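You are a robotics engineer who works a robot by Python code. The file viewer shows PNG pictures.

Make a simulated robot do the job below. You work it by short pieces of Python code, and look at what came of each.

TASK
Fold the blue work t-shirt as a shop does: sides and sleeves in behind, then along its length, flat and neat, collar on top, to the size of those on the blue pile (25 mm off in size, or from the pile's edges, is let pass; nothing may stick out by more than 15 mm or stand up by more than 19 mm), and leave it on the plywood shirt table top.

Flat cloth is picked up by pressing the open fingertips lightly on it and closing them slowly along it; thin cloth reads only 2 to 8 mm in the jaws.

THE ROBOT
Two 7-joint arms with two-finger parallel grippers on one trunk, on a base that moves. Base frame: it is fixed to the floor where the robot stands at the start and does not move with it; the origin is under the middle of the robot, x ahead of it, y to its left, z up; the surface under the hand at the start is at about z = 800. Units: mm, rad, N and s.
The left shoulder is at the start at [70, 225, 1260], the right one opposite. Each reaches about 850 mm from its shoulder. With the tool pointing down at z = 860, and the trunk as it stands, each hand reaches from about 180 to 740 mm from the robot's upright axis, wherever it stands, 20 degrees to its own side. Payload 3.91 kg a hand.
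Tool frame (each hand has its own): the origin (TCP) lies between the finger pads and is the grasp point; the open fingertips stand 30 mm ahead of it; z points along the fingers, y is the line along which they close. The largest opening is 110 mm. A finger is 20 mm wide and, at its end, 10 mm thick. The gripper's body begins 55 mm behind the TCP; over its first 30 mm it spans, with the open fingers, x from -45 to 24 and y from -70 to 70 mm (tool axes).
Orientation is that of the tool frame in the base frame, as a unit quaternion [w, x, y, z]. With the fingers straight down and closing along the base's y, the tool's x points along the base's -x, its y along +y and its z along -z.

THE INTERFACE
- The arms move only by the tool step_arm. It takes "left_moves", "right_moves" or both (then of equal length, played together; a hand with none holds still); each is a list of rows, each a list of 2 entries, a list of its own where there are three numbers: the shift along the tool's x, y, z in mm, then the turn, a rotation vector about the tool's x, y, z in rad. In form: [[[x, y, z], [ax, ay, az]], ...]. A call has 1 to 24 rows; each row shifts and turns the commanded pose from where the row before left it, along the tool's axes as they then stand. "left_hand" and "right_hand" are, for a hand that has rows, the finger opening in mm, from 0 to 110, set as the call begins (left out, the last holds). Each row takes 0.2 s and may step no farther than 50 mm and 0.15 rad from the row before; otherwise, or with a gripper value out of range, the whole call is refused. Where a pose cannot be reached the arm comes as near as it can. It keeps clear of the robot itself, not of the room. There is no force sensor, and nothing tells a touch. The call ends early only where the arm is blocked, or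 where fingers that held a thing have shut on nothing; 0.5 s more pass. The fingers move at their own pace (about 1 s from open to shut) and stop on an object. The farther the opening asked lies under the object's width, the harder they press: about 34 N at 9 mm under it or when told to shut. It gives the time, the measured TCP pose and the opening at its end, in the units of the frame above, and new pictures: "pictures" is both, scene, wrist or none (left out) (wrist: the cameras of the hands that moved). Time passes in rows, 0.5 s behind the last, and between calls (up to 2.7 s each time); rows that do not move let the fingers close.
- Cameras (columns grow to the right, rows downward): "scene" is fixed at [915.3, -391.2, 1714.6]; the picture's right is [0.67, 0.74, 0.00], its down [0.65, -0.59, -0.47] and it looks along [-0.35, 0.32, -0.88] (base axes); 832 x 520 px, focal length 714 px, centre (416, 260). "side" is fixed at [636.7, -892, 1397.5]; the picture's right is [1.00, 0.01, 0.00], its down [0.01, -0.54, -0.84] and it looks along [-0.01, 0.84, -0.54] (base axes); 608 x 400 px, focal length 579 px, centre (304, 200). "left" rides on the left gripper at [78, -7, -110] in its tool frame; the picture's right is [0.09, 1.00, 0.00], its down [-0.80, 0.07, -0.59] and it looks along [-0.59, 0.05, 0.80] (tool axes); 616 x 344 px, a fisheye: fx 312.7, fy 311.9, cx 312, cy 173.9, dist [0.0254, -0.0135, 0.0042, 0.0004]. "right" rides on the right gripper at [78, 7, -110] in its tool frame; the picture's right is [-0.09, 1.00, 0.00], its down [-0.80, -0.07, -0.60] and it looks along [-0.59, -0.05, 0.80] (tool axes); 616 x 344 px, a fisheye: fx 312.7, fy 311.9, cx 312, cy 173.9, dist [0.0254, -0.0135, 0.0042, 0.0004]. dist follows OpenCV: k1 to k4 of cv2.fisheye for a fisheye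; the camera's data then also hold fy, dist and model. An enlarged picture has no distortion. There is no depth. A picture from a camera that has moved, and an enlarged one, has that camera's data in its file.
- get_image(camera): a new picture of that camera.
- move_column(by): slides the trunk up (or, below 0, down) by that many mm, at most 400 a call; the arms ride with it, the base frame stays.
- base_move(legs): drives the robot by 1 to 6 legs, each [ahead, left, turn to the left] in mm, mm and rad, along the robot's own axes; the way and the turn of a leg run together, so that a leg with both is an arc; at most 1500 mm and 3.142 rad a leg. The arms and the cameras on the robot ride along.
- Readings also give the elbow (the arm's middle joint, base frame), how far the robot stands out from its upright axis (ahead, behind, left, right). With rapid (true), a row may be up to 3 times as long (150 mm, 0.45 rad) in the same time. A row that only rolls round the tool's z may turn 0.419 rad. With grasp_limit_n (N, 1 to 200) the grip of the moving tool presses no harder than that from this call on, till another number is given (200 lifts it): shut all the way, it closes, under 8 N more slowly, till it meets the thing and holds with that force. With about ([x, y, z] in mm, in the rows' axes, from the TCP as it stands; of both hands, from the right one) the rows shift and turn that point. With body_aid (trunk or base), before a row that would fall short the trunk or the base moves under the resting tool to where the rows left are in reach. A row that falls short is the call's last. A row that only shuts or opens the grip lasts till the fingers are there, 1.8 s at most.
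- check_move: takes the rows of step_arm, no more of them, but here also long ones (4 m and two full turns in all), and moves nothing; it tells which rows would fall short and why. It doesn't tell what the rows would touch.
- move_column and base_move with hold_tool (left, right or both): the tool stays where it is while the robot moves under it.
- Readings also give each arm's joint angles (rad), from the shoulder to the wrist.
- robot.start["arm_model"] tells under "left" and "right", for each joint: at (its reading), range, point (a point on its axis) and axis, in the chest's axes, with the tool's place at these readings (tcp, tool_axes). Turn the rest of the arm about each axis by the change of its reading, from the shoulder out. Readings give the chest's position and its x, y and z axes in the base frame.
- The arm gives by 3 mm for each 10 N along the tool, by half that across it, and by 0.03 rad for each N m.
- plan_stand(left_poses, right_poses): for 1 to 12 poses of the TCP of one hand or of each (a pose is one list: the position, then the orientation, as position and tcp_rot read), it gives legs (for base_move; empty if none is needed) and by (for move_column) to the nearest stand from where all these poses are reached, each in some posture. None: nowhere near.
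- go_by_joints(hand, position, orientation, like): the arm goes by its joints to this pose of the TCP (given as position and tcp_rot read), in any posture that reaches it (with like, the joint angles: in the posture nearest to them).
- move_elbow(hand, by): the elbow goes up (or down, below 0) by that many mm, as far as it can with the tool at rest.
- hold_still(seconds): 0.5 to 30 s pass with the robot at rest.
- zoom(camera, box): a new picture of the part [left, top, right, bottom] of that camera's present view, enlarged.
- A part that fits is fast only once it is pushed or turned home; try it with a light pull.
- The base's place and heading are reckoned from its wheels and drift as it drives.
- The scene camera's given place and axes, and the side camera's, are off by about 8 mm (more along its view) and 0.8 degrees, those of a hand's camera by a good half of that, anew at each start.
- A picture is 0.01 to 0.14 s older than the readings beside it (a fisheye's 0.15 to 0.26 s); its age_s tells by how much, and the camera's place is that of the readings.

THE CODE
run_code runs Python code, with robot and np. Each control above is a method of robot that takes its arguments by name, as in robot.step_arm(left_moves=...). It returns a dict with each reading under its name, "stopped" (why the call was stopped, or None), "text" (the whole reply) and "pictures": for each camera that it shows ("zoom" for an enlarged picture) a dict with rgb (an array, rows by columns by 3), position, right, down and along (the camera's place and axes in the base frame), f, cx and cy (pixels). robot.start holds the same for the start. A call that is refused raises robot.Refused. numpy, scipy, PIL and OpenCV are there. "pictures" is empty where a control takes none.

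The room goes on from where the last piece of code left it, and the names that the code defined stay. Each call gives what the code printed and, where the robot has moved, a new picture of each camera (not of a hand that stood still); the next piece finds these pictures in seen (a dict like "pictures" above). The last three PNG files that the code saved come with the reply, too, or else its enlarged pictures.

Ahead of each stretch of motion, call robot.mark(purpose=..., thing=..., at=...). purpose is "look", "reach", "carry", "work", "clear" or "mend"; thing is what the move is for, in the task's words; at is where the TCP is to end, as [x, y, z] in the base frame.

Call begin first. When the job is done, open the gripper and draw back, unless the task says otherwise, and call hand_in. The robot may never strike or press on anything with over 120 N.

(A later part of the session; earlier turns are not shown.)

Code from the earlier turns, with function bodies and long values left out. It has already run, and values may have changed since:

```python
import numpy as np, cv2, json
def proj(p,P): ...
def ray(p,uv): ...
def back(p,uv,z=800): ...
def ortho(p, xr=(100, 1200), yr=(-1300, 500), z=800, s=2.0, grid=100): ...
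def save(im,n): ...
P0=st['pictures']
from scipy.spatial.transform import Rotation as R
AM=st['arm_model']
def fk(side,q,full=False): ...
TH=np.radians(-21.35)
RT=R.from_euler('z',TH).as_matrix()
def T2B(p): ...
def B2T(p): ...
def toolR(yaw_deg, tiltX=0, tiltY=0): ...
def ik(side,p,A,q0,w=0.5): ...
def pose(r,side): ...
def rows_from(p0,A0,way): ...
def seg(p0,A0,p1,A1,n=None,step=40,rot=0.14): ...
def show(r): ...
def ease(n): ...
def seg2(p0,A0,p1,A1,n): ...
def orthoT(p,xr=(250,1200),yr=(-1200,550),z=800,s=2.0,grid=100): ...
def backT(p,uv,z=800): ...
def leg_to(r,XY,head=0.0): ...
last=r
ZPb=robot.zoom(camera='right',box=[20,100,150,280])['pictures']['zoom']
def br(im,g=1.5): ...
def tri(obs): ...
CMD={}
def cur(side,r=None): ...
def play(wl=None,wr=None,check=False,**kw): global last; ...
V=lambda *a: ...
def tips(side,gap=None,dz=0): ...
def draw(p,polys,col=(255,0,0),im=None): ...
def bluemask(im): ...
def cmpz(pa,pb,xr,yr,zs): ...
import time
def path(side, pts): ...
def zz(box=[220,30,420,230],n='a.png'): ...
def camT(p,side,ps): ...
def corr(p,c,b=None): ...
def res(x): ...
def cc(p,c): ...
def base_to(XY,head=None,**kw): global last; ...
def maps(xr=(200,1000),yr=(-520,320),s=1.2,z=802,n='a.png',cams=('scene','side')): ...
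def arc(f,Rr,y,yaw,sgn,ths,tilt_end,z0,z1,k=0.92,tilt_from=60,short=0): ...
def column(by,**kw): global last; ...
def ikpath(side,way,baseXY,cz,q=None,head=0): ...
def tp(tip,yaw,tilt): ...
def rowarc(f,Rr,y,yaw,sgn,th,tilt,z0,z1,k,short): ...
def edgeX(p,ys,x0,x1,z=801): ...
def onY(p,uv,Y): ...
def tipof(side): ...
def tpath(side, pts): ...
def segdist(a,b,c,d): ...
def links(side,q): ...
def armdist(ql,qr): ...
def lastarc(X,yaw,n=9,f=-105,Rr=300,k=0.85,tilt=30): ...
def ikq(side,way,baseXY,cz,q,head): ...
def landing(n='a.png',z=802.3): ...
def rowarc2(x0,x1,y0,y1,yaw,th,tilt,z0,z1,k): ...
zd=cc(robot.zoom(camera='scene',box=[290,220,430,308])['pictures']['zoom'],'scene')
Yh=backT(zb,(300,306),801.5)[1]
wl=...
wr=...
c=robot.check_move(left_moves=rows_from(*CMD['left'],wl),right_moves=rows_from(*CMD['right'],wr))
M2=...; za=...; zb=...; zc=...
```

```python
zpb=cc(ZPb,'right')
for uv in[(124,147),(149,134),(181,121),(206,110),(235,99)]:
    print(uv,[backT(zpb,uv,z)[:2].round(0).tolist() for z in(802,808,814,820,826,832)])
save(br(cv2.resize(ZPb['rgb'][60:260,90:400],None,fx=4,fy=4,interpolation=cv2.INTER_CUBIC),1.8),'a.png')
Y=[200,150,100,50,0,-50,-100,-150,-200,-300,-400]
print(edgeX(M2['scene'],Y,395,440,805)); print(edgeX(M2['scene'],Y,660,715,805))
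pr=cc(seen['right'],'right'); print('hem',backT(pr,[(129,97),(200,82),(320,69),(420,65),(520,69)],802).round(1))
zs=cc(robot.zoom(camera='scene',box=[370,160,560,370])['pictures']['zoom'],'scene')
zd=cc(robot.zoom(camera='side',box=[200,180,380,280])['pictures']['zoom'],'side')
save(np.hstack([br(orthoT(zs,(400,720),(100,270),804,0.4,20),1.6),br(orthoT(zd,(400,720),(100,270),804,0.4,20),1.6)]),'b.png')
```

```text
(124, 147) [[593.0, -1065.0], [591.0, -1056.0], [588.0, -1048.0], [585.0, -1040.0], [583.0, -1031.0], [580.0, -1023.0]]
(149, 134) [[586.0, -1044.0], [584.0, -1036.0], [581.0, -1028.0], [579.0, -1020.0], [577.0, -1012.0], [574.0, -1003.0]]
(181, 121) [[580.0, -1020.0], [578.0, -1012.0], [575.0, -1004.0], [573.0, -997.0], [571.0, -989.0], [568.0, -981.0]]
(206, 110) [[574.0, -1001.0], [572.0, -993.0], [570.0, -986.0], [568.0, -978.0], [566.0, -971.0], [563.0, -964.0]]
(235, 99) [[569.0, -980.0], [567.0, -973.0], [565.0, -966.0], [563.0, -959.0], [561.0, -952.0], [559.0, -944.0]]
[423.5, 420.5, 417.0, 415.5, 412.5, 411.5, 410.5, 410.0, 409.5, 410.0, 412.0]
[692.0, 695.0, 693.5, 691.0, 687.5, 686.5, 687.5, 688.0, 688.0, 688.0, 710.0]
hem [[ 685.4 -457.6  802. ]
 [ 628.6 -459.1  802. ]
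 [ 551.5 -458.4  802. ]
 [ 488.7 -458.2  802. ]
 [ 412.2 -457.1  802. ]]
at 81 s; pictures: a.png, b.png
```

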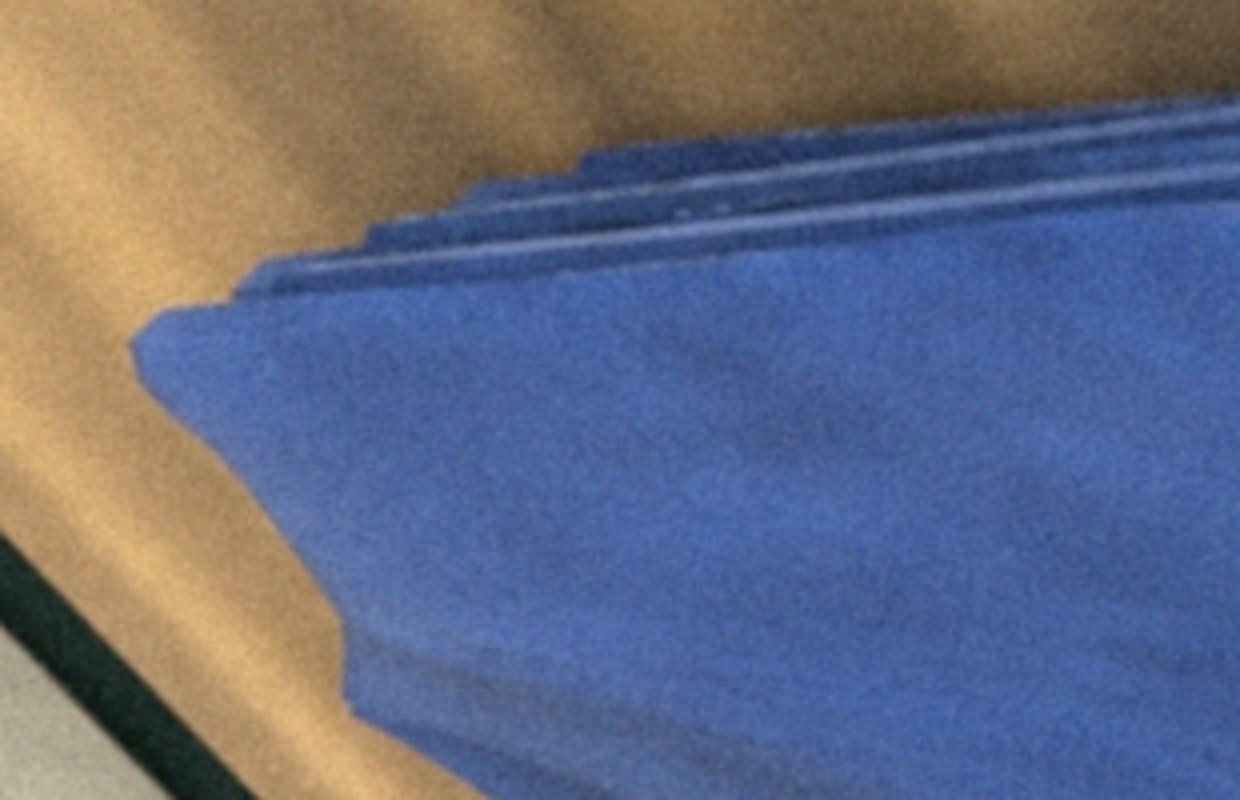

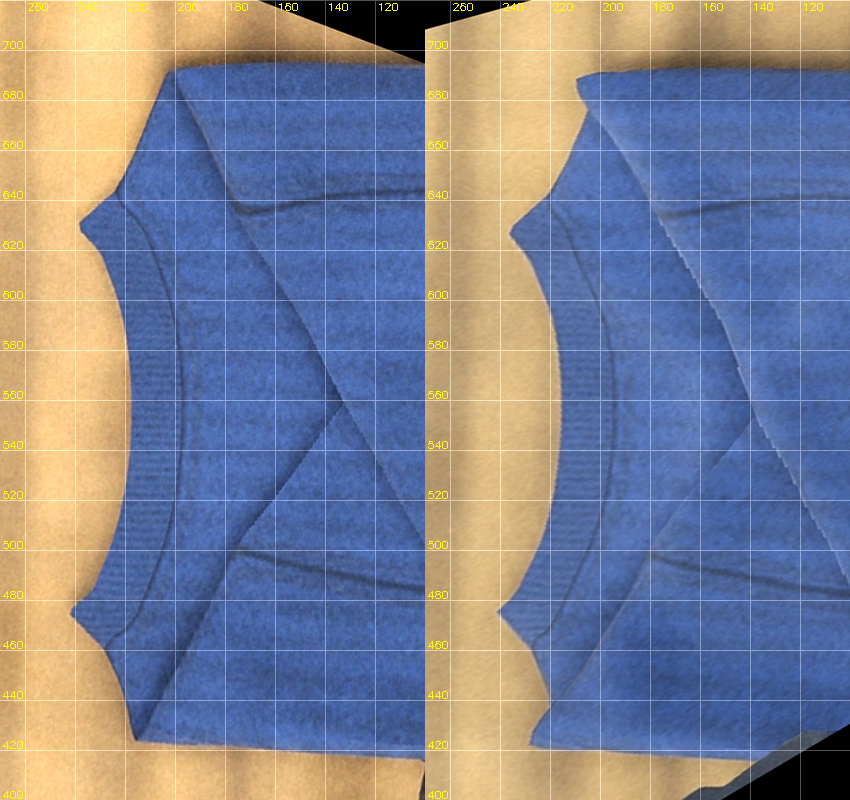

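```python
sc0,sd0=cc(P0['scene'],'scene'),cc(P0['side'],'side')
print('ladder feet',backT(sc0,[(568,97),(691,80)],0).round(0),backT(sd0,[(66,205)],0).round(0))
def tq(X,Y,z,yaw,tilt):
    A=toolR(yaw,tilt,0); return (V(X,Y,z)-30*A[:,2],A)
S1=[(170,850,0),(170,805,0),(130,880,5),(70,945,15),(20,975,25)]
S2=[(-340,975,38),(-380,900,48),(-395,825,55),(-400,830,30),(-390,815,0),(-500,815,0)]
def chestclear(side,q):
    t,A,P=fk(side,q,True); pts=np.array([P[3]+(P[4]-P[3])*u for u in np.linspace(0,1,5)]+[P[5],P[6],t,t+A@V(85,0,-110)])
    lo=V(-100,-140,-190); hi=V(125,140,120); return np.linalg.norm(np.maximum(np.maximum(lo-pts,pts-hi),0),axis=1).min()
def evalS(S,bx,by,hd,cz,ql,qr):
    QL,EL=ikq('left',[tq(679,y-10,z,0,t) for y,z,t in S],(bx,by),cz,ql,hd); QR,ER=ikq('right',[tq(438,y,z,180,t) for y,z,t in S],(bx,by),cz,qr,hd)
    return max(EL),max(ER),int(min(armdist(a,b) for a,b in zip(QL,QR))),int(min(min(chestclear('left',a),chestclear('right',b)) for a,b in zip(QL,QR))),QL,QR
ql0=np.array([2.0,0.7,-2.2,1.7,-1.2,0.4,-0.5]); qr0=np.array([-0.8,2.3,0.7,2.0,-1.1,0.3,2.2])
t0=time.time(); res1=[]
for hd in(0,-20,-40):
  for bx in(60,130,200):
    for by in(100,200,300,400):
      for cz in(1106,1200):
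        e=evalS(S1,bx,by,hd,cz,ql0,qr0); res1.append((e[0]+e[1],hd,bx,by,cz)+e[:4])
for x in sorted(res1)[:25]: print(x)
print(time.time()-t0)
```

```text
ladder feet [[-251.  934.    0.]
 [-175. 1327.    0.]] [[-923. 1053.    0.]]
(168, -40, 200, 400, 1106, 101, 67, 150, 131)
(170, -20, 200, 300, 1106, 112, 58, 168, 77)
(178, -40, 200, 300, 1106, 52, 126, 149, 81)
(178, -20, 200, 400, 1106, 178, 0, 189, 95)
(184, -20, 200, 200, 1106, 50, 134, 157, 66)
(189, -40, 200, 400, 1200, 86, 103, 162, 131)
(190, -40, 200, 300, 1200, 31, 159, 165, 83)
(193, -20, 200, 300, 1200, 102, 91, 187, 66)
(197, -20, 200, 400, 1200, 170, 27, 204, 98)
(199, -20, 200, 200, 1200, 37, 162, 175, 53)
(201, -20, 130, 300, 1106, 129, 72, 154, 119)
(201, -20, 130, 400, 1106, 193, 8, 167, 156)
(207, -40, 200, 200, 1106, 14, 193, 169, 59)
(210, -20, 130, 200, 1106, 67, 143, 141, 98)
(211, -20, 200, 100, 1106, 0, 211, 140, 56)
(224, -40, 200, 200, 1200, 0, 224, 202, 65)
(226, -20, 130, 300, 1200, 118, 108, 166, 118)
(229, -40, 130, 400, 1106, 123, 106, 160, 170)
(229, -20, 130, 200, 1200, 54, 175, 157, 92)
(232, -20, 130, 400, 1200, 185, 47, 175, 155)
(235, -40, 130, 300, 1106, 76, 159, 166, 121)
(237, -20, 200, 100, 1200, 0, 237, 183, 50)
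(238, 0, 200, 200, 1200, 121, 117, 131, 62)
(243, 0, 130, 200, 1106, 147, 96, 140, 110)
(244, 0, 130, 300, 1200, 205, 39, 179, 102)
16.254221200942993
at 81 s; pictures: none, as the robot has not moved
```

```python
# fast IK (damped least squares with limits)
_AX={s:np.array([np.array(a)/np.linalg.norm(a) for a in AM[s]['axis']]) for s in AM}; _PT={s:np.array(AM[s]['point']) for s in AM}
def rod(a,t):
    K=np.array([[0,-a[2],a[1]],[a[2],0,-a[0]],[-a[1],a[0],0]]); return np.eye(3)+np.sin(t)*K+(1-np.cos(t))*K@K
def fkJ(s,q):
    m=AM[s]; Rm=np.eye(3); t=np.zeros(3); P=np.zeros((7,3)); Z=np.zeros((7,3))
    for i in range(7):
        p=_PT[s][i]; P[i]=Rm@p+t; Z[i]=Rm@_AX[s][i]; Ri=rod(_AX[s][i],q[i]-m['at'][i]); t=Rm@(p-Ri@p)+t; Rm=Rm@Ri
    tcp=Rm@np.array(m['tcp'])+t
    return tcp,Rm@np.array(m['tool_axes']).T,np.vstack([np.cross(Z,tcp-P).T,300*Z.T])
def ik(side,p,A,q0,w=None,it=40):
    rg=np.array(AM[side]['range']); lo=rg[:,0]+0.02; hi=rg[:,1]-0.02; q=np.clip(q0,lo,hi)
    for k in range(it):
        t,B,J=fkJ(side,q); E=A@B.T
        e=np.r_[p-t,300*cv2.Rodrigues(E)[0].ravel()]; n=np.linalg.norm(e)
        if n<0.3: break
        free=np.ones(7,bool)
        for _ in range(3):
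            Jf=J*free; dq=Jf.T@np.linalg.solve(Jf@Jf.T+(100+5*n)*np.eye(6),e)
            bl=((q<=lo+1e-6)&(dq<0))|((q>=hi-1e-6)&(dq>0))
            if not bl.any(): break
            free&=~bl
        q=np.clip(q+dq*min(1,0.4/max(np.abs(dq).max(),1e-9)),lo,hi)
    return q,n
qA=np.array([2.0,0.7,-2.2,1.7,-1.2,0.4,1.0]); qB=np.array([-0.8,2.3,0.7,2.0,-1.1,0.3,1.0])
t0=time.time()
for dz in(835-1106,835-1230,1000-1106,1000-1230):
    print('tcp z - chest z',dz,' right arm; columns y=-500..300; A other posture, B present, # both')
    for x in range(700,199,-50):
        row=''
        for y in range(-500,301,50):
            a=ik('right',V(x-5,y,dz),toolR(270),qA)[1]<1.5; b=ik('right',V(x-5,y,dz),toolR(270),qB)[1]<1.5
            row+=' #' if a and b else ' A' if a else ' B' if b else ' .'
        print(x,row)
print(time.time()-t0)
```

```text
tcp z - chest z -271  right arm; columns y=-500..300; A other posture, B present, # both
700  . . . . . . . . . . . . . . . . .
650  . . A A A A A A A A . . . . . . .
600  A A A A A A A A A A A A . . . . .
550  # # # # # A A A A A A A A . . . .
500  # # # # # # # A A A A A A . . . .
450  # # # # # # # # A A A A A A . . .
400  # # # # # # # # A A A A A A . . .
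350  B B B # # # # # A A A A A A . . .
300  # # # B # # # # A A A A A A . . .
250  # # # . . . . . . A A A A A . . .
200  # # . . . . . . . . A A A A . . .
tcp z - chest z -395  right arm; columns y=-500..300; A other posture, B present, # both
700  . . . . . . . . . . . . . . . . .
650  . . . A A A A A A . . . . . . . .
600  A A A A A A A A A A A . . . . . .
550  A A A A A A A A A A A A . . . . .
500  A # # A A A A A A A A A A . . . .
450  # # # # # A A A A A A A A A . . .
400  # # # # # # A A A A A A A A . . .
350  # # # # # # A A A A A A A A . . .
300  # # # # # # A A A A A A A A . . .
250  # # # # # # A A A A A A A A . . .
200  # # # # # A A A A A A A A A . . .
tcp z - chest z -106  right arm; columns y=-500..300; A other posture, B present, # both
700  . . . . . . . . . . . . . . . . .
650  . . . . . . . . . . . . . . . . .
600  . . . A A A A A A A A . . . . . .
550  B B # # # A A A A A A A . . . . .
500  B B # # # # # A A A A A A . . . .
450  B B B # # # # # A A A A A A . . .
400  B B B B # # # # A A A A A A . . .
350  B B B B B # # # # A A A A A . . .
300  B B B B B B # # # A A A A A A . .
250  B B B . . . . . . A A A A A A . .
200  B B . . . . . . . . A A A A A . .
tcp z - chest z -230  right arm; columns y=-500..300; A other posture, B present, # both
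700  . . . . . . . . . . . . . . . . .
650  . . . A A A A A A A . . . . . . .
600  A A # A A A A A A A A A . . . . .
550  # # # # # # A A A A A A A . . . .
500  # # # # # # # A A A A A A . . . .
450  # # # # # # # # A A A A A A . . .
400  B B # # # # # # A A A A A A . . .
350  B B B B # # # # # A A A A A . . .
300  B B B B B . . # # A A A A A . . .
250  # B B . . . . . . A A A A A . . .
200  # # . . . . . . . . A A A A . . .
7.142483234405518
at 81 s; pictures: none, as the robot has not moved
```

```python
qlA=np.array([2.0,0.7,-2.2,1.7,-1.2,0.4,-0.5]); qrA=np.array([2.0,0.5,-2.2,1.7,-1.2,0.4,2.2])
S1=[(170,850,0),(170,805,0),(130,880,0),(70,945,0),(20,975,5)]
t0=time.time(); res1=[]
for hd in(0,-15,-30,-45):
  for bx in(60,120,180):
    for by in(50,100,150,200,250,300,350):
      for cz in(1106,1200):
        e=evalS(S1,bx,by,hd,cz,qlA,qrA); res1.append((e[0]+e[1],-e[2],hd,bx,by,cz)+e[:4])
for x in sorted(res1)[:40]: print(x)
print(time.time()-t0)
```

```text
(0, -215, -45, 180, 300, 1200, 0, 0, 215, 86)
(0, -210, -45, 120, 250, 1200, 0, 0, 210, 93)
(0, -204, -45, 180, 350, 1200, 0, 0, 204, 121)
(0, -200, -45, 120, 300, 1200, 0, 0, 200, 128)
(0, -200, -45, 180, 250, 1200, 0, 0, 200, 52)
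(0, -196, -30, 120, 200, 1200, 0, 0, 196, 89)
(0, -194, -30, 120, 150, 1200, 0, 0, 194, 64)
(0, -192, -45, 180, 300, 1106, 0, 0, 192, 84)
(0, -190, -45, 180, 250, 1106, 0, 0, 190, 48)
(0, -188, -30, 180, 300, 1200, 0, 0, 188, 87)
(0, -185, -45, 120, 250, 1106, 0, 0, 185, 91)
(0, -179, -30, 120, 250, 1200, 0, 0, 179, 113)
(0, -175, -45, 180, 350, 1106, 0, 0, 175, 119)
(0, -169, -45, 120, 300, 1106, 0, 0, 169, 126)
(0, -167, -45, 120, 350, 1200, 0, 0, 167, 163)
(0, -153, -30, 60, 200, 1200, 0, 0, 153, 140)
(0, -147, -45, 60, 300, 1200, 0, 0, 147, 170)
(1, -168, -30, 120, 200, 1106, 0, 1, 168, 86)
(1, -142, -30, 120, 250, 1106, 1, 0, 142, 111)
(3, -144, -45, 180, 200, 1106, 0, 3, 144, 13)
(3, -128, -15, 60, 100, 1200, 0, 3, 128, 136)
(4, -166, -45, 180, 200, 1200, 0, 4, 166, 25)
(6, -153, -30, 180, 300, 1106, 0, 6, 153, 85)
(8, -206, -30, 180, 250, 1200, 0, 8, 206, 69)
(8, -180, -30, 120, 150, 1106, 0, 8, 180, 64)
(9, -127, -30, 60, 200, 1106, 9, 0, 127, 138)
(11, -140, -30, 60, 150, 1106, 0, 11, 140, 115)
(11, -105, -15, 60, 150, 1200, 11, 0, 105, 149)
(12, -173, -30, 60, 150, 1200, 0, 12, 173, 117)
(12, -139, -30, 120, 300, 1200, 12, 0, 139, 138)
(15, -180, -45, 60, 250, 1200, 0, 15, 180, 136)
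(15, -173, -30, 180, 350, 1200, 15, 0, 173, 111)
(15, -154, -45, 120, 350, 1106, 15, 0, 154, 162)
(17, -150, -45, 60, 250, 1106, 3, 14, 150, 134)
(17, -148, -15, 60, 50, 1200, 0, 17, 148, 128)
(17, -121, -30, 60, 250, 1200, 17, 0, 121, 164)
(18, -143, -45, 60, 300, 1106, 18, 0, 143, 169)
(18, -112, -15, 60, 50, 1106, 0, 18, 112, 130)
(19, -101, -15, 60, 100, 1106, 8, 11, 101, 138)
(20, -208, -30, 180, 200, 1200, 0, 20, 208, 57)
6.757666826248169
at 81 s; pictures: none, as the robot has not moved
```

```python
S3=[(172,850,0),(172,805,0),(165,880,8),(150,975,25),(120,900,42),(95,825,50),(100,822,25),(105,815,0),(-10,815,0)]
t0=time.time(); res1=[]
for hd in(-20,-30,-40,-50):
  for bx in(90,130,170,210):
    for by in(100,150,200,250,300,350):
      for cz in(1150,1220):
        if np.hypot(bx-380,by-425)<315: continue
        e=evalS(S3,bx,by,hd,cz,qlA,qrA); res1.append((e[0]+e[1],-e[2],hd,bx,by,cz)+e[:4])
for x in sorted(res1)[:20]: print(x)
print(time.time()-t0)
```

```text
(51, -165, -40, 210, 150, 1220, 29, 22, 165, 13)
(67, -178, -40, 170, 150, 1220, 43, 24, 178, 17)
(70, -179, -40, 130, 200, 1220, 70, 0, 179, 71)
(70, -179, -30, 130, 150, 1220, 70, 0, 179, 65)
(71, -147, -50, 210, 150, 1220, 25, 46, 147, 7)
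(71, -147, -40, 210, 150, 1150, 34, 37, 147, 0)
(72, -151, -40, 210, 100, 1220, 18, 54, 151, 0)
(73, -187, -30, 170, 100, 1220, 43, 30, 187, 22)
(74, -180, -30, 210, 100, 1220, 29, 45, 180, 18)
(75, -181, -30, 170, 150, 1220, 58, 17, 181, 39)
(78, -167, -40, 130, 200, 1150, 78, 0, 167, 58)
(78, -154, -40, 170, 150, 1150, 52, 26, 154, 12)
(82, -162, -20, 90, 100, 1220, 82, 0, 162, 102)
(83, -182, -30, 210, 150, 1220, 44, 39, 182, 28)
(83, -166, -30, 130, 150, 1150, 74, 9, 166, 54)
(86, -185, -30, 130, 100, 1220, 55, 31, 185, 43)
(87, -188, -40, 130, 150, 1220, 55, 32, 188, 45)
(87, -173, -30, 90, 150, 1220, 82, 5, 173, 96)
(88, -173, -30, 130, 200, 1220, 88, 0, 173, 86)
(89, -168, -20, 130, 100, 1220, 70, 19, 168, 76)
6.087386846542358
at 81 s; pictures: none, as the robot has not moved
```

```python
STAND=(118,185,-30)
S1=[(172,850,0),(172,805,0),(150,880,3),(110,940,8),(70,975,14)]
e=evalS([(172,925,0)]+S1,*STAND,1210,qlA,qrA); print(e[:4]); qR_like=e[5][0]; print(np.round(e[4][0],2),np.round(qR_like,2))
def via_stand(p,A,stand):
    # pose that, with the base where it is now, becomes (p,A) once the base is at 'stand'
    b=last['robot x, y, heading']; bT=B2T([b[0],b[1],0]); h=b[2]-TH
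    Rz=R.from_euler('z',h-np.radians(stand[2])).as_matrix()
    return bT+Rz@(p-V(stand[0],stand[1],0)),Rz@A
pl,Al=via_stand(*tq(679,162,925,0,0),STAND); pr,Ar=via_stand(*tq(438,172,925,180,0),STAND); print(pl,pr)
robot.mark(purpose='reach',thing='shoulders of the blue work t-shirt',at=T2B([679,162,835]).tolist())
r=column(104)
wl=seg2(*CMD['left'],pl,Al,10)
r=play(wl,None,left_hand=40)
```

```text
(0, 0, 194, 80)
[ 2.03  0.79 -2.19  1.72 -1.25  0.27 -0.17] [ 1.72 -0.26 -1.64  1.68 -1.45  0.13  2.98]
[594.51259653  87.76648762 955.        ] [383.50240702 -29.09111771 955.        ]
t 82.8 stopped None
left T [439.5  60.  978.1] yaw 90.0 z [ 0.001  0.002 -1.   ] gap 17.6 q [2.239, 1.079, -2.169, 2.388, -1.356, 0.202, 1.225] elb [ 295.  305. 1298.]
right T [ 558.4 -427.8  978.8] yaw -89.8 z [ 0.001 -0.003 -1.   ] gap 7.6 q [-0.874, 2.302, 0.791, 1.965, -1.194, 0.319, 1.021] elb [ 351. -614. 1335.]
base T [ 103.5 -184.5] head 1.35 chest z 1210.1 stands [510.0, 260.0, 550.0, 520.0]
t 85.3 stopped None
left T [594.9  87.5 956.2] yaw 31.1 z [-0.001 -0.003 -1.   ] gap 39.6 q [2.115, 0.77, -2.292, 1.765, -1.18, 0.312, -0.127] elb [ 367.  249. 1316.]
right T [ 558.2 -428.5  979.3] yaw -89.8 z [ 0.001 -0.003 -1.   ] gap 7.6 q [-0.869, 2.299, 0.791, 1.969, -1.197, 0.319, 1.021] elb [ 350. -615. 1335.]
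base T [ 103.5 -184.5] head 1.35 chest z 1209.9 stands [590.0, 260.0, 500.0, 520.0]
left meas-cmd [ 0.4 -0.3  1.2] [-0.15  0.05 -0.25]
right meas-cmd [-0.2 -0.7  0.5] [0. 0. 0.]
at 85 s; pictures: scene, right, left, side
```

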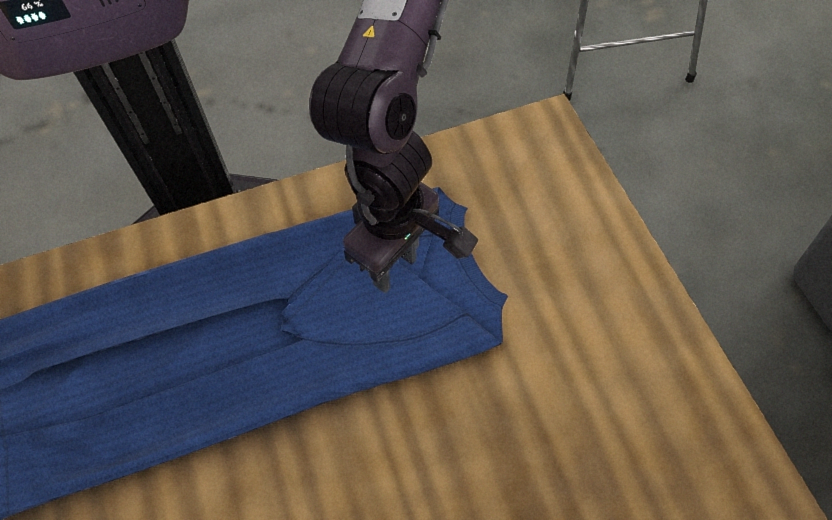

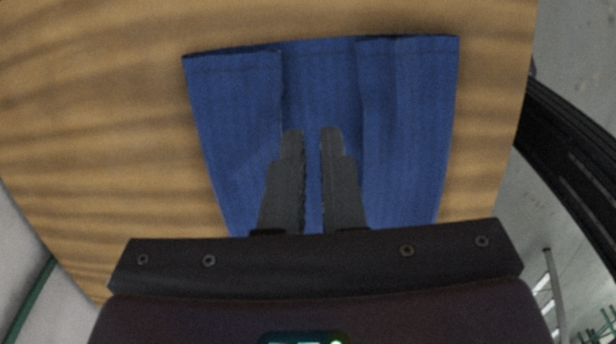

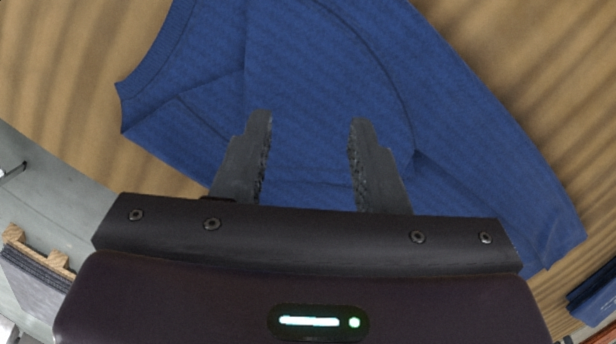

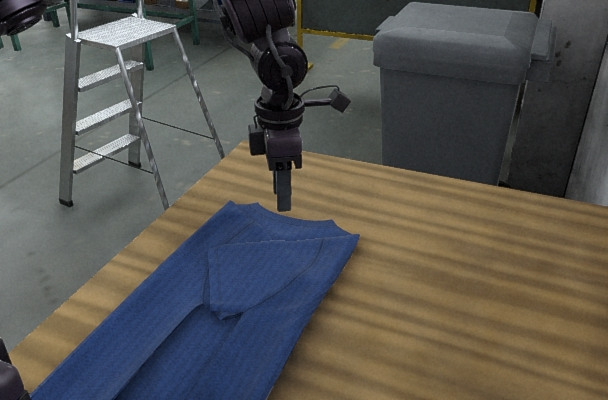

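```python
def evalS(S,bx,by,hd,cz,ql,qr,yr=0):
    QL,EL=ikq('left',[tq(679,y-10,z,0,t) for y,z,t in S],(bx,by),cz,ql,hd); QR,ER=ikq('right',[tq(438,y,z,yr,t) for y,z,t in S],(bx,by),cz,qr,hd)
    return max(EL),max(ER),int(min(armdist(a,b) for a,b in zip(QL,QR))),int(min(min(chestclear('left',a),chestclear('right',b)) for a,b in zip(QL,QR))),QL,QR
qr0=np.array([2.0,0.0,-2.0,1.7,-1.2,0.4,-0.2])
e=evalS([(172,925,0)]+S1,*STAND,1210,qlA,qr0,0); print(e[:4]); print(np.round(e[5],2)); qR_like=e[5][0]
S2=[(-315,975,14),(-345,940,28),(-378,885,42),(-395,825,52),(-400,822,25),(-385,815,0),(-500,815,0)]
for by in(-260,-300,-340,-380,-420):
    print(by,evalS(S2,118,by,-30,1210,qlA,qr0,0)[:4],evalS(S2[:4],118,by,-30,1210,qlA,qr0,0)[:4],evalS(S2[:4],170,by,-30,1210,qlA,qr0,0)[:4],evalS(S2[:4],118,by,-10,1210,qlA,qr0,0)[:4])
```

```text
(0, 0, 156, 131)
[[ 1.98 -0.29 -1.81  1.74 -1.15  0.33 -0.05]
 [ 1.85 -0.36 -1.97  1.68 -1.04  0.21 -0.06]
 [ 1.71 -0.38 -2.04  1.6  -1.04  0.12 -0.11]
 [ 1.85 -0.2  -1.89  1.78 -1.09  0.2  -0.11]
 [ 1.93  0.05 -1.81  1.92 -1.1   0.3  -0.18]
 [ 1.96  0.28 -1.78  2.   -1.07  0.38 -0.29]]
-260 (113, 0, 125, 178) (113, 0, 125, 178) (111, 0, 84, 134) (187, 0, 145, 186)
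-300 (97, 0, 125, 159) (97, 0, 125, 159) (81, 0, 130, 114) (155, 0, 152, 180)
-340 (83, 0, 127, 143) (83, 0, 127, 143) (67, 0, 131, 95) (126, 0, 138, 174)
-380 (71, 0, 131, 126) (71, 0, 131, 126) (55, 0, 134, 86) (103, 0, 124, 168)
-420 (61, 7, 134, 113) (61, 2, 134, 113) (46, 0, 138, 68) (92, 0, 107, 161)
at 85 s; pictures: none, as the robot has not moved
```

```python
res2=[]
t0=time.time()
for tl in(50,38):
  S2=[(-315,975,14),(-345,940,tl*.55),(-378,885,tl*.8),(-395,825,tl),(-400,822,tl/2),(-385,815,0),(-500,815,0)]
  res2=[]
  for hd in(-30,-45):
    for bx in(118,180,240):
      for by in(-200,-280,-360,-440):
        for cz in(1210,1110):
          e=evalS(S2,bx,by,hd,cz,qlA,qr0,0); res2.append((e[0]+e[1],hd,bx,by,cz)+e[:4])
  print(tl); [print(x) for x in sorted(res2)[:8]]
S2=[(-315,975,14),(-345,940,28),(-378,885,42),(-395,825,52)]
Q,E=ikq('left',[tq(679,y-10,z,0,t) for y,z,t in S2],(118,-380),1210,qlA,-30); print(E,np.round(Q,2))
print(time.time()-t0)
```

```text
50
(22, -30, 240, -440, 1210, 7, 15, 101, 4)
(22, -30, 240, -360, 1110, 22, 0, 143, 22)
(25, -45, 240, -360, 1210, 25, 0, 121, 7)
(26, -30, 240, -360, 1210, 26, 0, 145, 27)
(30, -45, 240, -280, 1210, 30, 0, 144, 42)
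(36, -45, 240, -280, 1110, 36, 0, 136, 39)
(38, -30, 240, -440, 1110, 20, 18, 72, 19)
(44, -30, 180, -440, 1210, 30, 14, 130, 53)
38
(0, -45, 180, -280, 1210, 0, 0, 156, 84)
(0, -45, 240, -280, 1110, 0, 0, 156, 39)
(0, -45, 240, -280, 1210, 0, 0, 156, 42)
(0, -30, 180, -360, 1110, 0, 0, 156, 77)
(0, -30, 180, -360, 1210, 0, 0, 156, 79)
(0, -30, 240, -360, 1110, 0, 0, 147, 22)
(0, -30, 240, -360, 1210, 0, 0, 156, 27)
(1, -30, 240, -280, 1110, 1, 0, 155, 62)
[0, 0, 29, 71] [[ 2.24  0.73 -2.37  1.75 -1.44  0.38 -0.25]
 [ 2.08  0.36 -2.46  1.54 -1.45  0.48 -0.18]
 [ 1.87  0.08 -2.55  1.31 -1.45  0.52 -0.13]
 [ 1.67  0.01 -2.55  1.16 -1.45  0.43 -0.11]]
3.815457344055176
at 85 s; pictures: none, as the robot has not moved
```

```python
pr,Ar=via_stand(*tq(438,172,925,0,0),STAND)
qq=R.from_matrix(RT@Ar).as_quat()
robot.mark(purpose='reach',thing='shoulders of the blue work t-shirt',at=T2B([438,172,835]).tolist())
try:
    r=robot.go_by_joints(hand='right',position=T2B(pr).tolist(),orientation=[qq[3],qq[0],qq[1],qq[2]],like=[float(v) for v in qR_like]); last=r; show(r); print(r['text'])
    for s in('left','right'): CMD[s]=cur(s)
except robot.Refused as ex: print('refused',ex)
```

```text
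t 91.9 stopped None
left T [594.3  88.5 955.7] yaw 31.2 z [-0.    -0.004 -1.   ] gap 39.6 q [2.112, 0.768, -2.29, 1.765, -1.178, 0.309, -0.12] elb [ 367.  248. 1316.]
right T [383.3 -28.7 955.2] yaw 31.2 z [ 0.001  0.003 -1.   ] gap 7.6 q [1.969, -0.274, -1.789, 1.761, -1.171, 0.307, -0.044] elb [ 439. -299. 1317.]
base T [ 103.5 -184.5] head 1.35 chest z 1210.8 stands [580.0, 260.0, 510.0, 290.0]
time: 91.9
left_position: [585.7, -133.9, 955.7]
left_tcp_rot: [0.002, 0.996, 0.086, -0.001]
left_finger_gap: 39.6
left_joint angles: [2.112, 0.768, -2.29, 1.765, -1.178, 0.309, -0.12]
left_elbow: [432.0, 97.0, 1316.0]
right_position: [346.5, -166.3, 955.2]
right_tcp_rot: [-0.001, 0.996, 0.086, 0.001]
right_finger_gap: 7.6
right_joint angles: [1.969, -0.274, -1.789, 1.761, -1.171, 0.307, -0.044]
right_elbow: [300.0, -438.0, 1317.0]
trunk travel left (down, up): [-705.0, 235.0]
robot x, y, heading: [29.2, -209.5, -0.349]
stands out: [580.0, 260.0, 510.0, 290.0]
chest position: [36.3, -204.0, 1210.8]
chest axes: [[0.9371, -0.3491, -0.0039], [0.3491, 0.9371, -0.002], [0.0044, 0.0005, 1.0]]
at 92 s; pictures: scene, right, side
```

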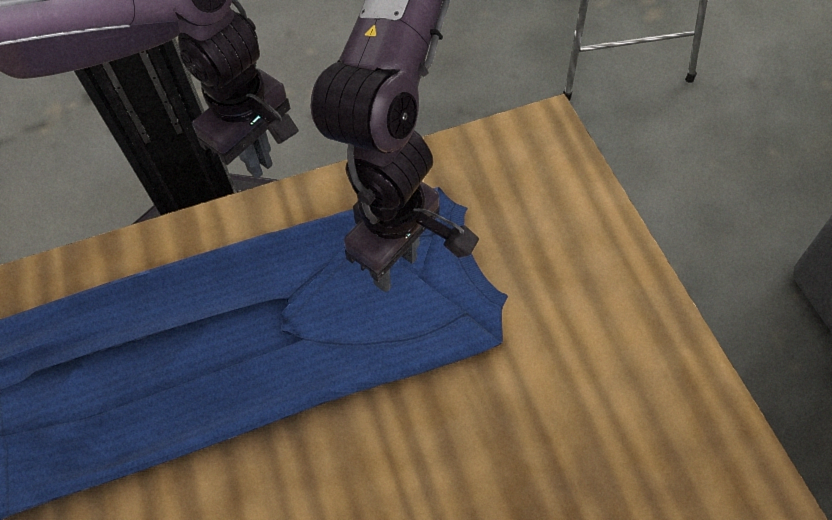

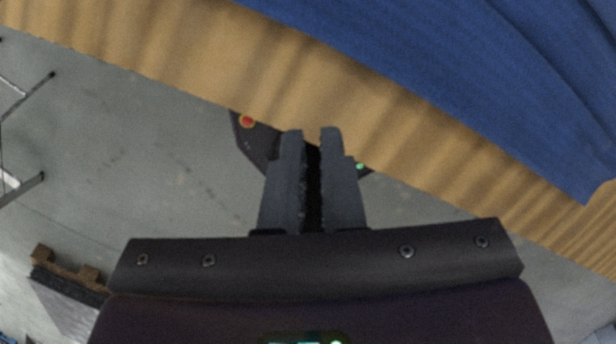

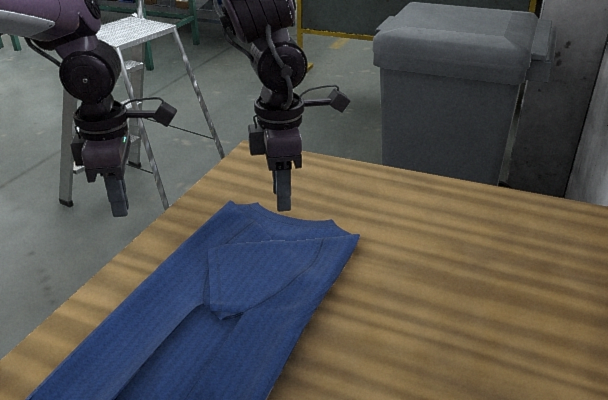

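```python
r=base_to(STAND[:2],STAND[2])
Mh={c:cc(robot.get_image(camera=c)['pictures'][c],c) for c in('left','right','scene')}
save(np.hstack([br(orthoT(Mh[c],(300,760),(-60,500),803,0.9,50),1.4) for c in('left','right')]),'a.png')
```

```text
leg [-78.301 366.154  -0.547]
t 95.0 stopped None
left T [681.7 163.5 955.6] yaw -0.2 z [-0.001 -0.004 -1.   ] gap 39.6 q [2.114, 0.77, -2.29, 1.765, -1.178, 0.309, -0.122] elb [ 571.  418. 1316.]
right T [440.5 173.6 954.7] yaw -0.2 z [-0.002 -0.    -1.   ] gap 7.6 q [1.967, -0.278, -1.791, 1.758, -1.173, 0.311, -0.045] elb [ 346.  -85. 1316.]
base T [124.1 190.8] head -30.85 chest z 1210.7 stands [580.0, 260.0, 510.0, 290.0]
at 95 s; pictures: scene, right, left, side, a.png
```

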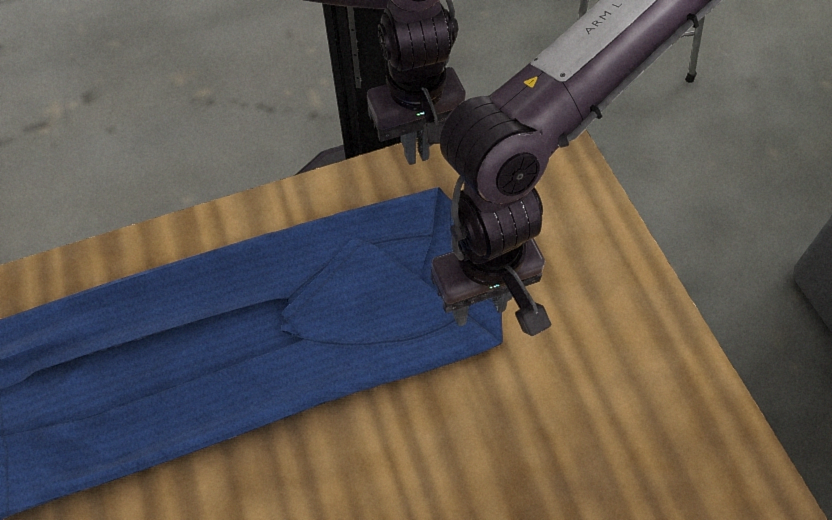

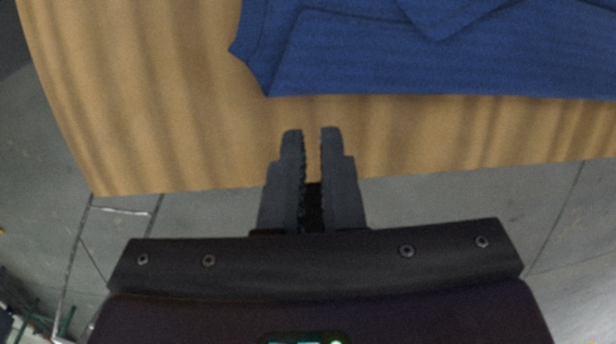

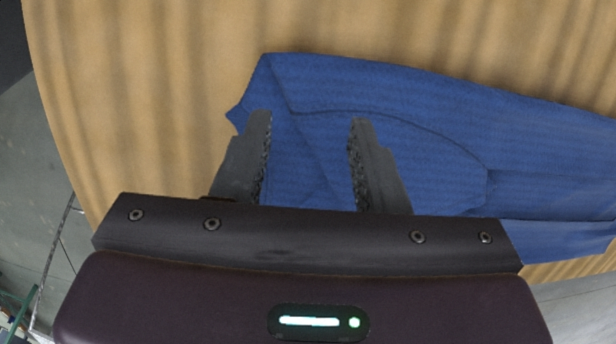

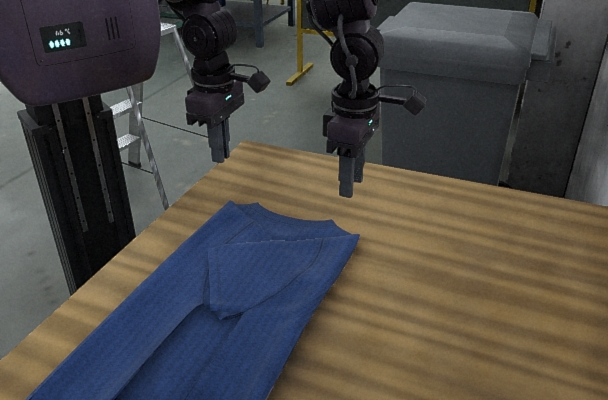

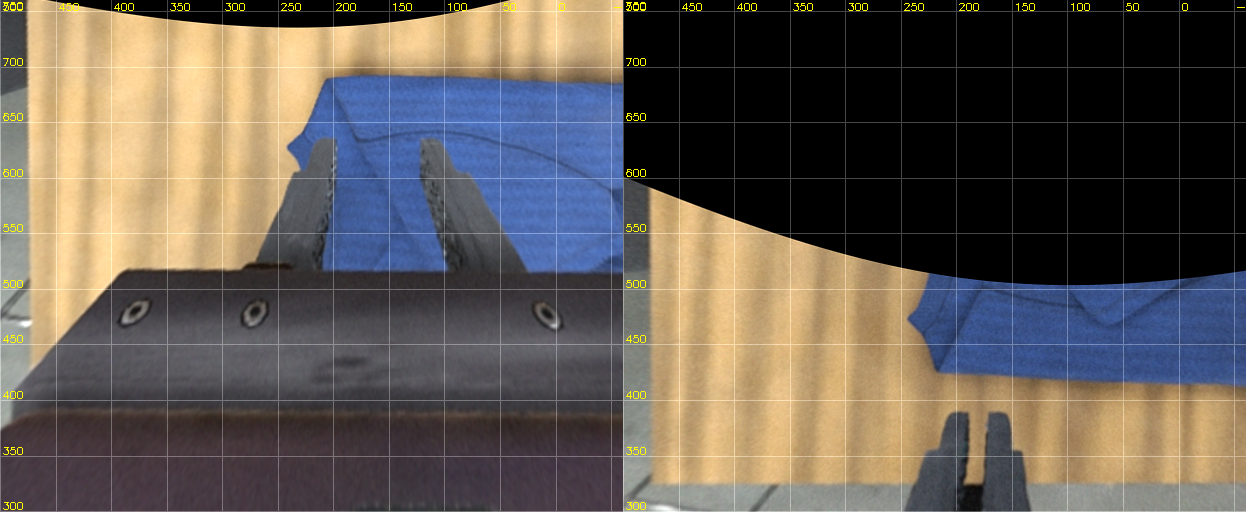

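```python
A0=toolR(0)
wl=seg2(*CMD['left'],V(676,169,852),A0,5); wr=seg2(*CMD['right'],V(440,179,852),A0,5)
wl2=wl+[(V(676,169,832.5),A0)]; wr2=wr+[(V(440,179,832.5),A0)]
c=robot.check_move(left_moves=rows_from(*CMD['left'],wl2),right_moves=rows_from(*CMD['right'],wr2)); print(c['text'])
if 'every row' in c['text']:
    r=play(wl,wr,right_hand=40); landing(z=805)
```

```text
every row is in reach
t 97.2 stopped None
left T [675.8 166.8 852.6] yaw -0.3 z [-0.001 -0.004 -1.   ] gap 39.6 q [1.808, 0.78, -2.222, 1.689, -1.068, 0.11, -0.161] elb [ 590.  409. 1253.]
right T [440.1 178.7 852.3] yaw -0.2 z [-0.002 -0.    -1.   ] gap 39.6 q [1.703, -0.361, -1.97, 1.627, -1.119, 0.098, -0.113] elb [ 366.  -71. 1241.]
base T [124.1 190.9] head -30.85 chest z 1211.7 stands [580.0, 260.0, 510.0, 290.0]
left meas-cmd [-0.2 -2.2  0.6] [-0.25  0.07 -0.33]
right meas-cmd [ 0.1 -0.3  0.3] [-0.02  0.11 -0.21]
at 97 s; pictures: scene, right, left, side, a.png
```

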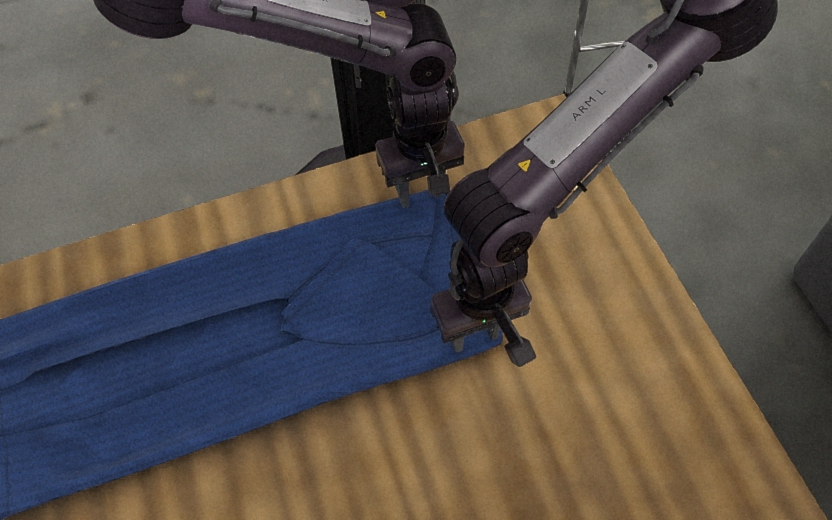

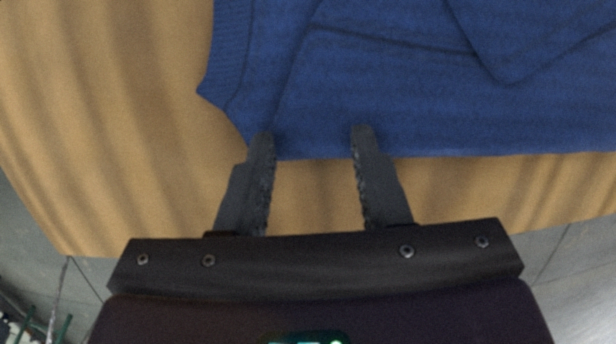

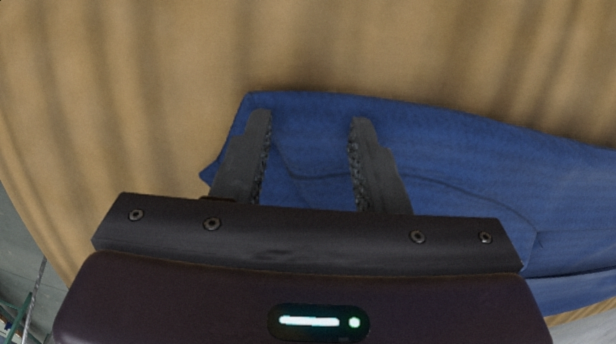

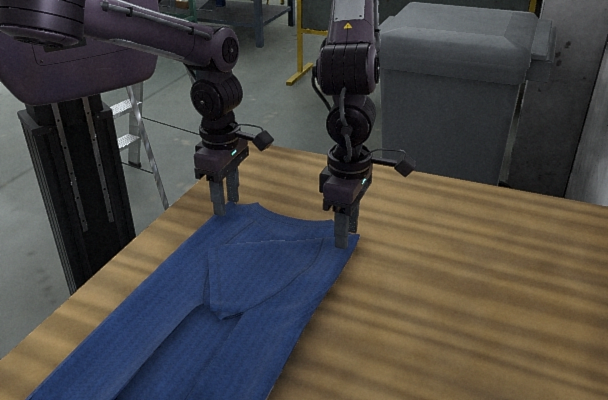

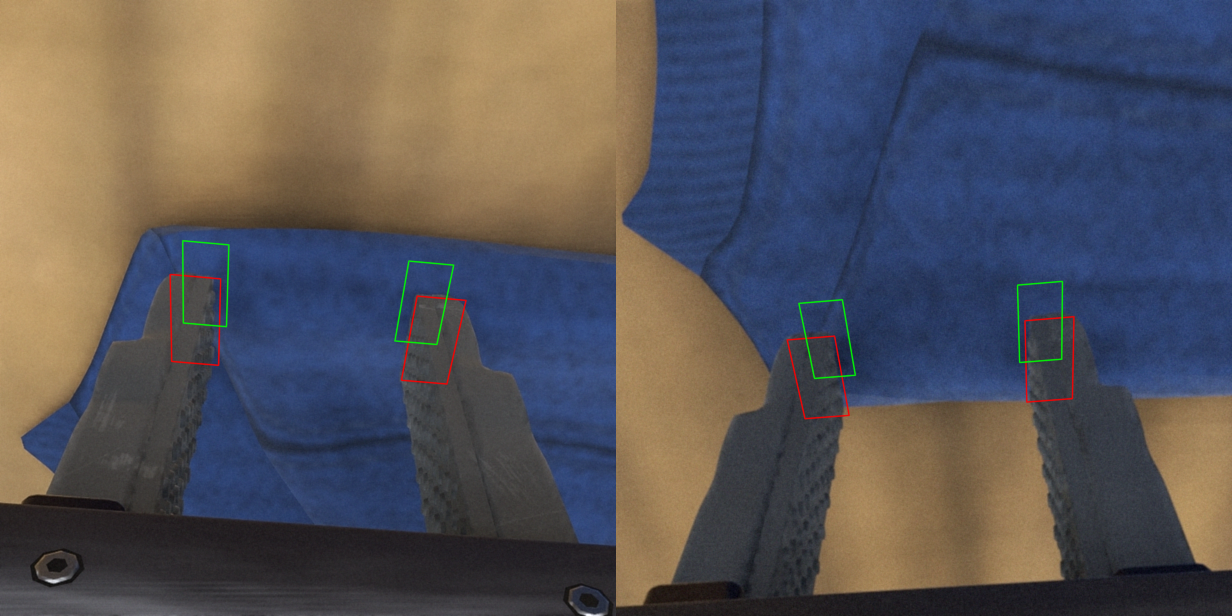

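```python
wl=path('left',[((676,170,840),None,1),((676,170,832),None,2)]); wr=path('right',[((438.5,177.5,840),None,1),((438.5,177.5,832),None,2)])
r=play(wl,wr)
zl,zr_=last['left_position'][2],last['right_position'][2]
if 833<zl<837.5 and 833<zr_<837.5:
    robot.mark(purpose='work',thing='pinch the shoulders of the blue work t-shirt',at=T2B([676,170,835]).tolist())
    r=play([CMD['left']]*2,[CMD['right']]*2,left_hand=0,right_hand=0,grasp_limit_n=7)
zz()
M2=maps(xr=(330,800),n='b.png',z=805)
zc=robot.zoom(camera='side',box=[190,160,390,300])['pictures']['zoom']; save(br(zc['rgb'],1.6),'c.png')
```

```text
t 98.2 stopped None
left T [675.9 168.  835. ] yaw -0.3 z [ 0.001 -0.006 -1.   ] gap 39.6 q [1.728, 0.791, -2.171, 1.656, -1.068, 0.066, -0.192] elb [ 592.  409. 1236.]
right T [438.5 176.6 835.1] yaw -0.3 z [-0.     0.002 -1.   ] gap 39.8 q [1.621, -0.349, -1.977, 1.599, -1.143, 0.033, -0.154] elb [ 367.  -76. 1218.]
base T [124.1 190.9] head -30.85 chest z 1211.7 stands [580.0, 260.0, 510.0, 290.0]
left meas-cmd [-0.1 -2.   3. ] [-0.34 -0.06 -0.33]
right meas-cmd [ 0.  -0.9  3.1] [ 0.11  0.02 -0.33]
t 101.7 stopped None
left T [675.6 167.9 835.1] yaw 0.0 z [ 0.005 -0.005 -1.   ] gap 6.6 q [1.728, 0.794, -2.168, 1.662, -1.072, 0.059, -0.183] elb [ 591.  410. 1235.]
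right T [438.8 177.1 835. ] yaw -0.1 z [ 0.004  0.003 -1.   ] gap 6.0 q [1.621, -0.347, -1.976, 1.602, -1.141, 0.03, -0.155] elb [ 367.  -76. 1218.]
base T [124.1 190.9] head -30.85 chest z 1211.4 stands [580.0, 260.0, 510.0, 290.0]
left meas-cmd [-0.4 -2.1  3.1] [-0.3  -0.29  0.03]
right meas-cmd [ 0.3 -0.4  3. ] [ 0.16 -0.2  -0.1 ]
at 104 s; pictures: scene, right, left, side, a.png, b.png, c.png
```

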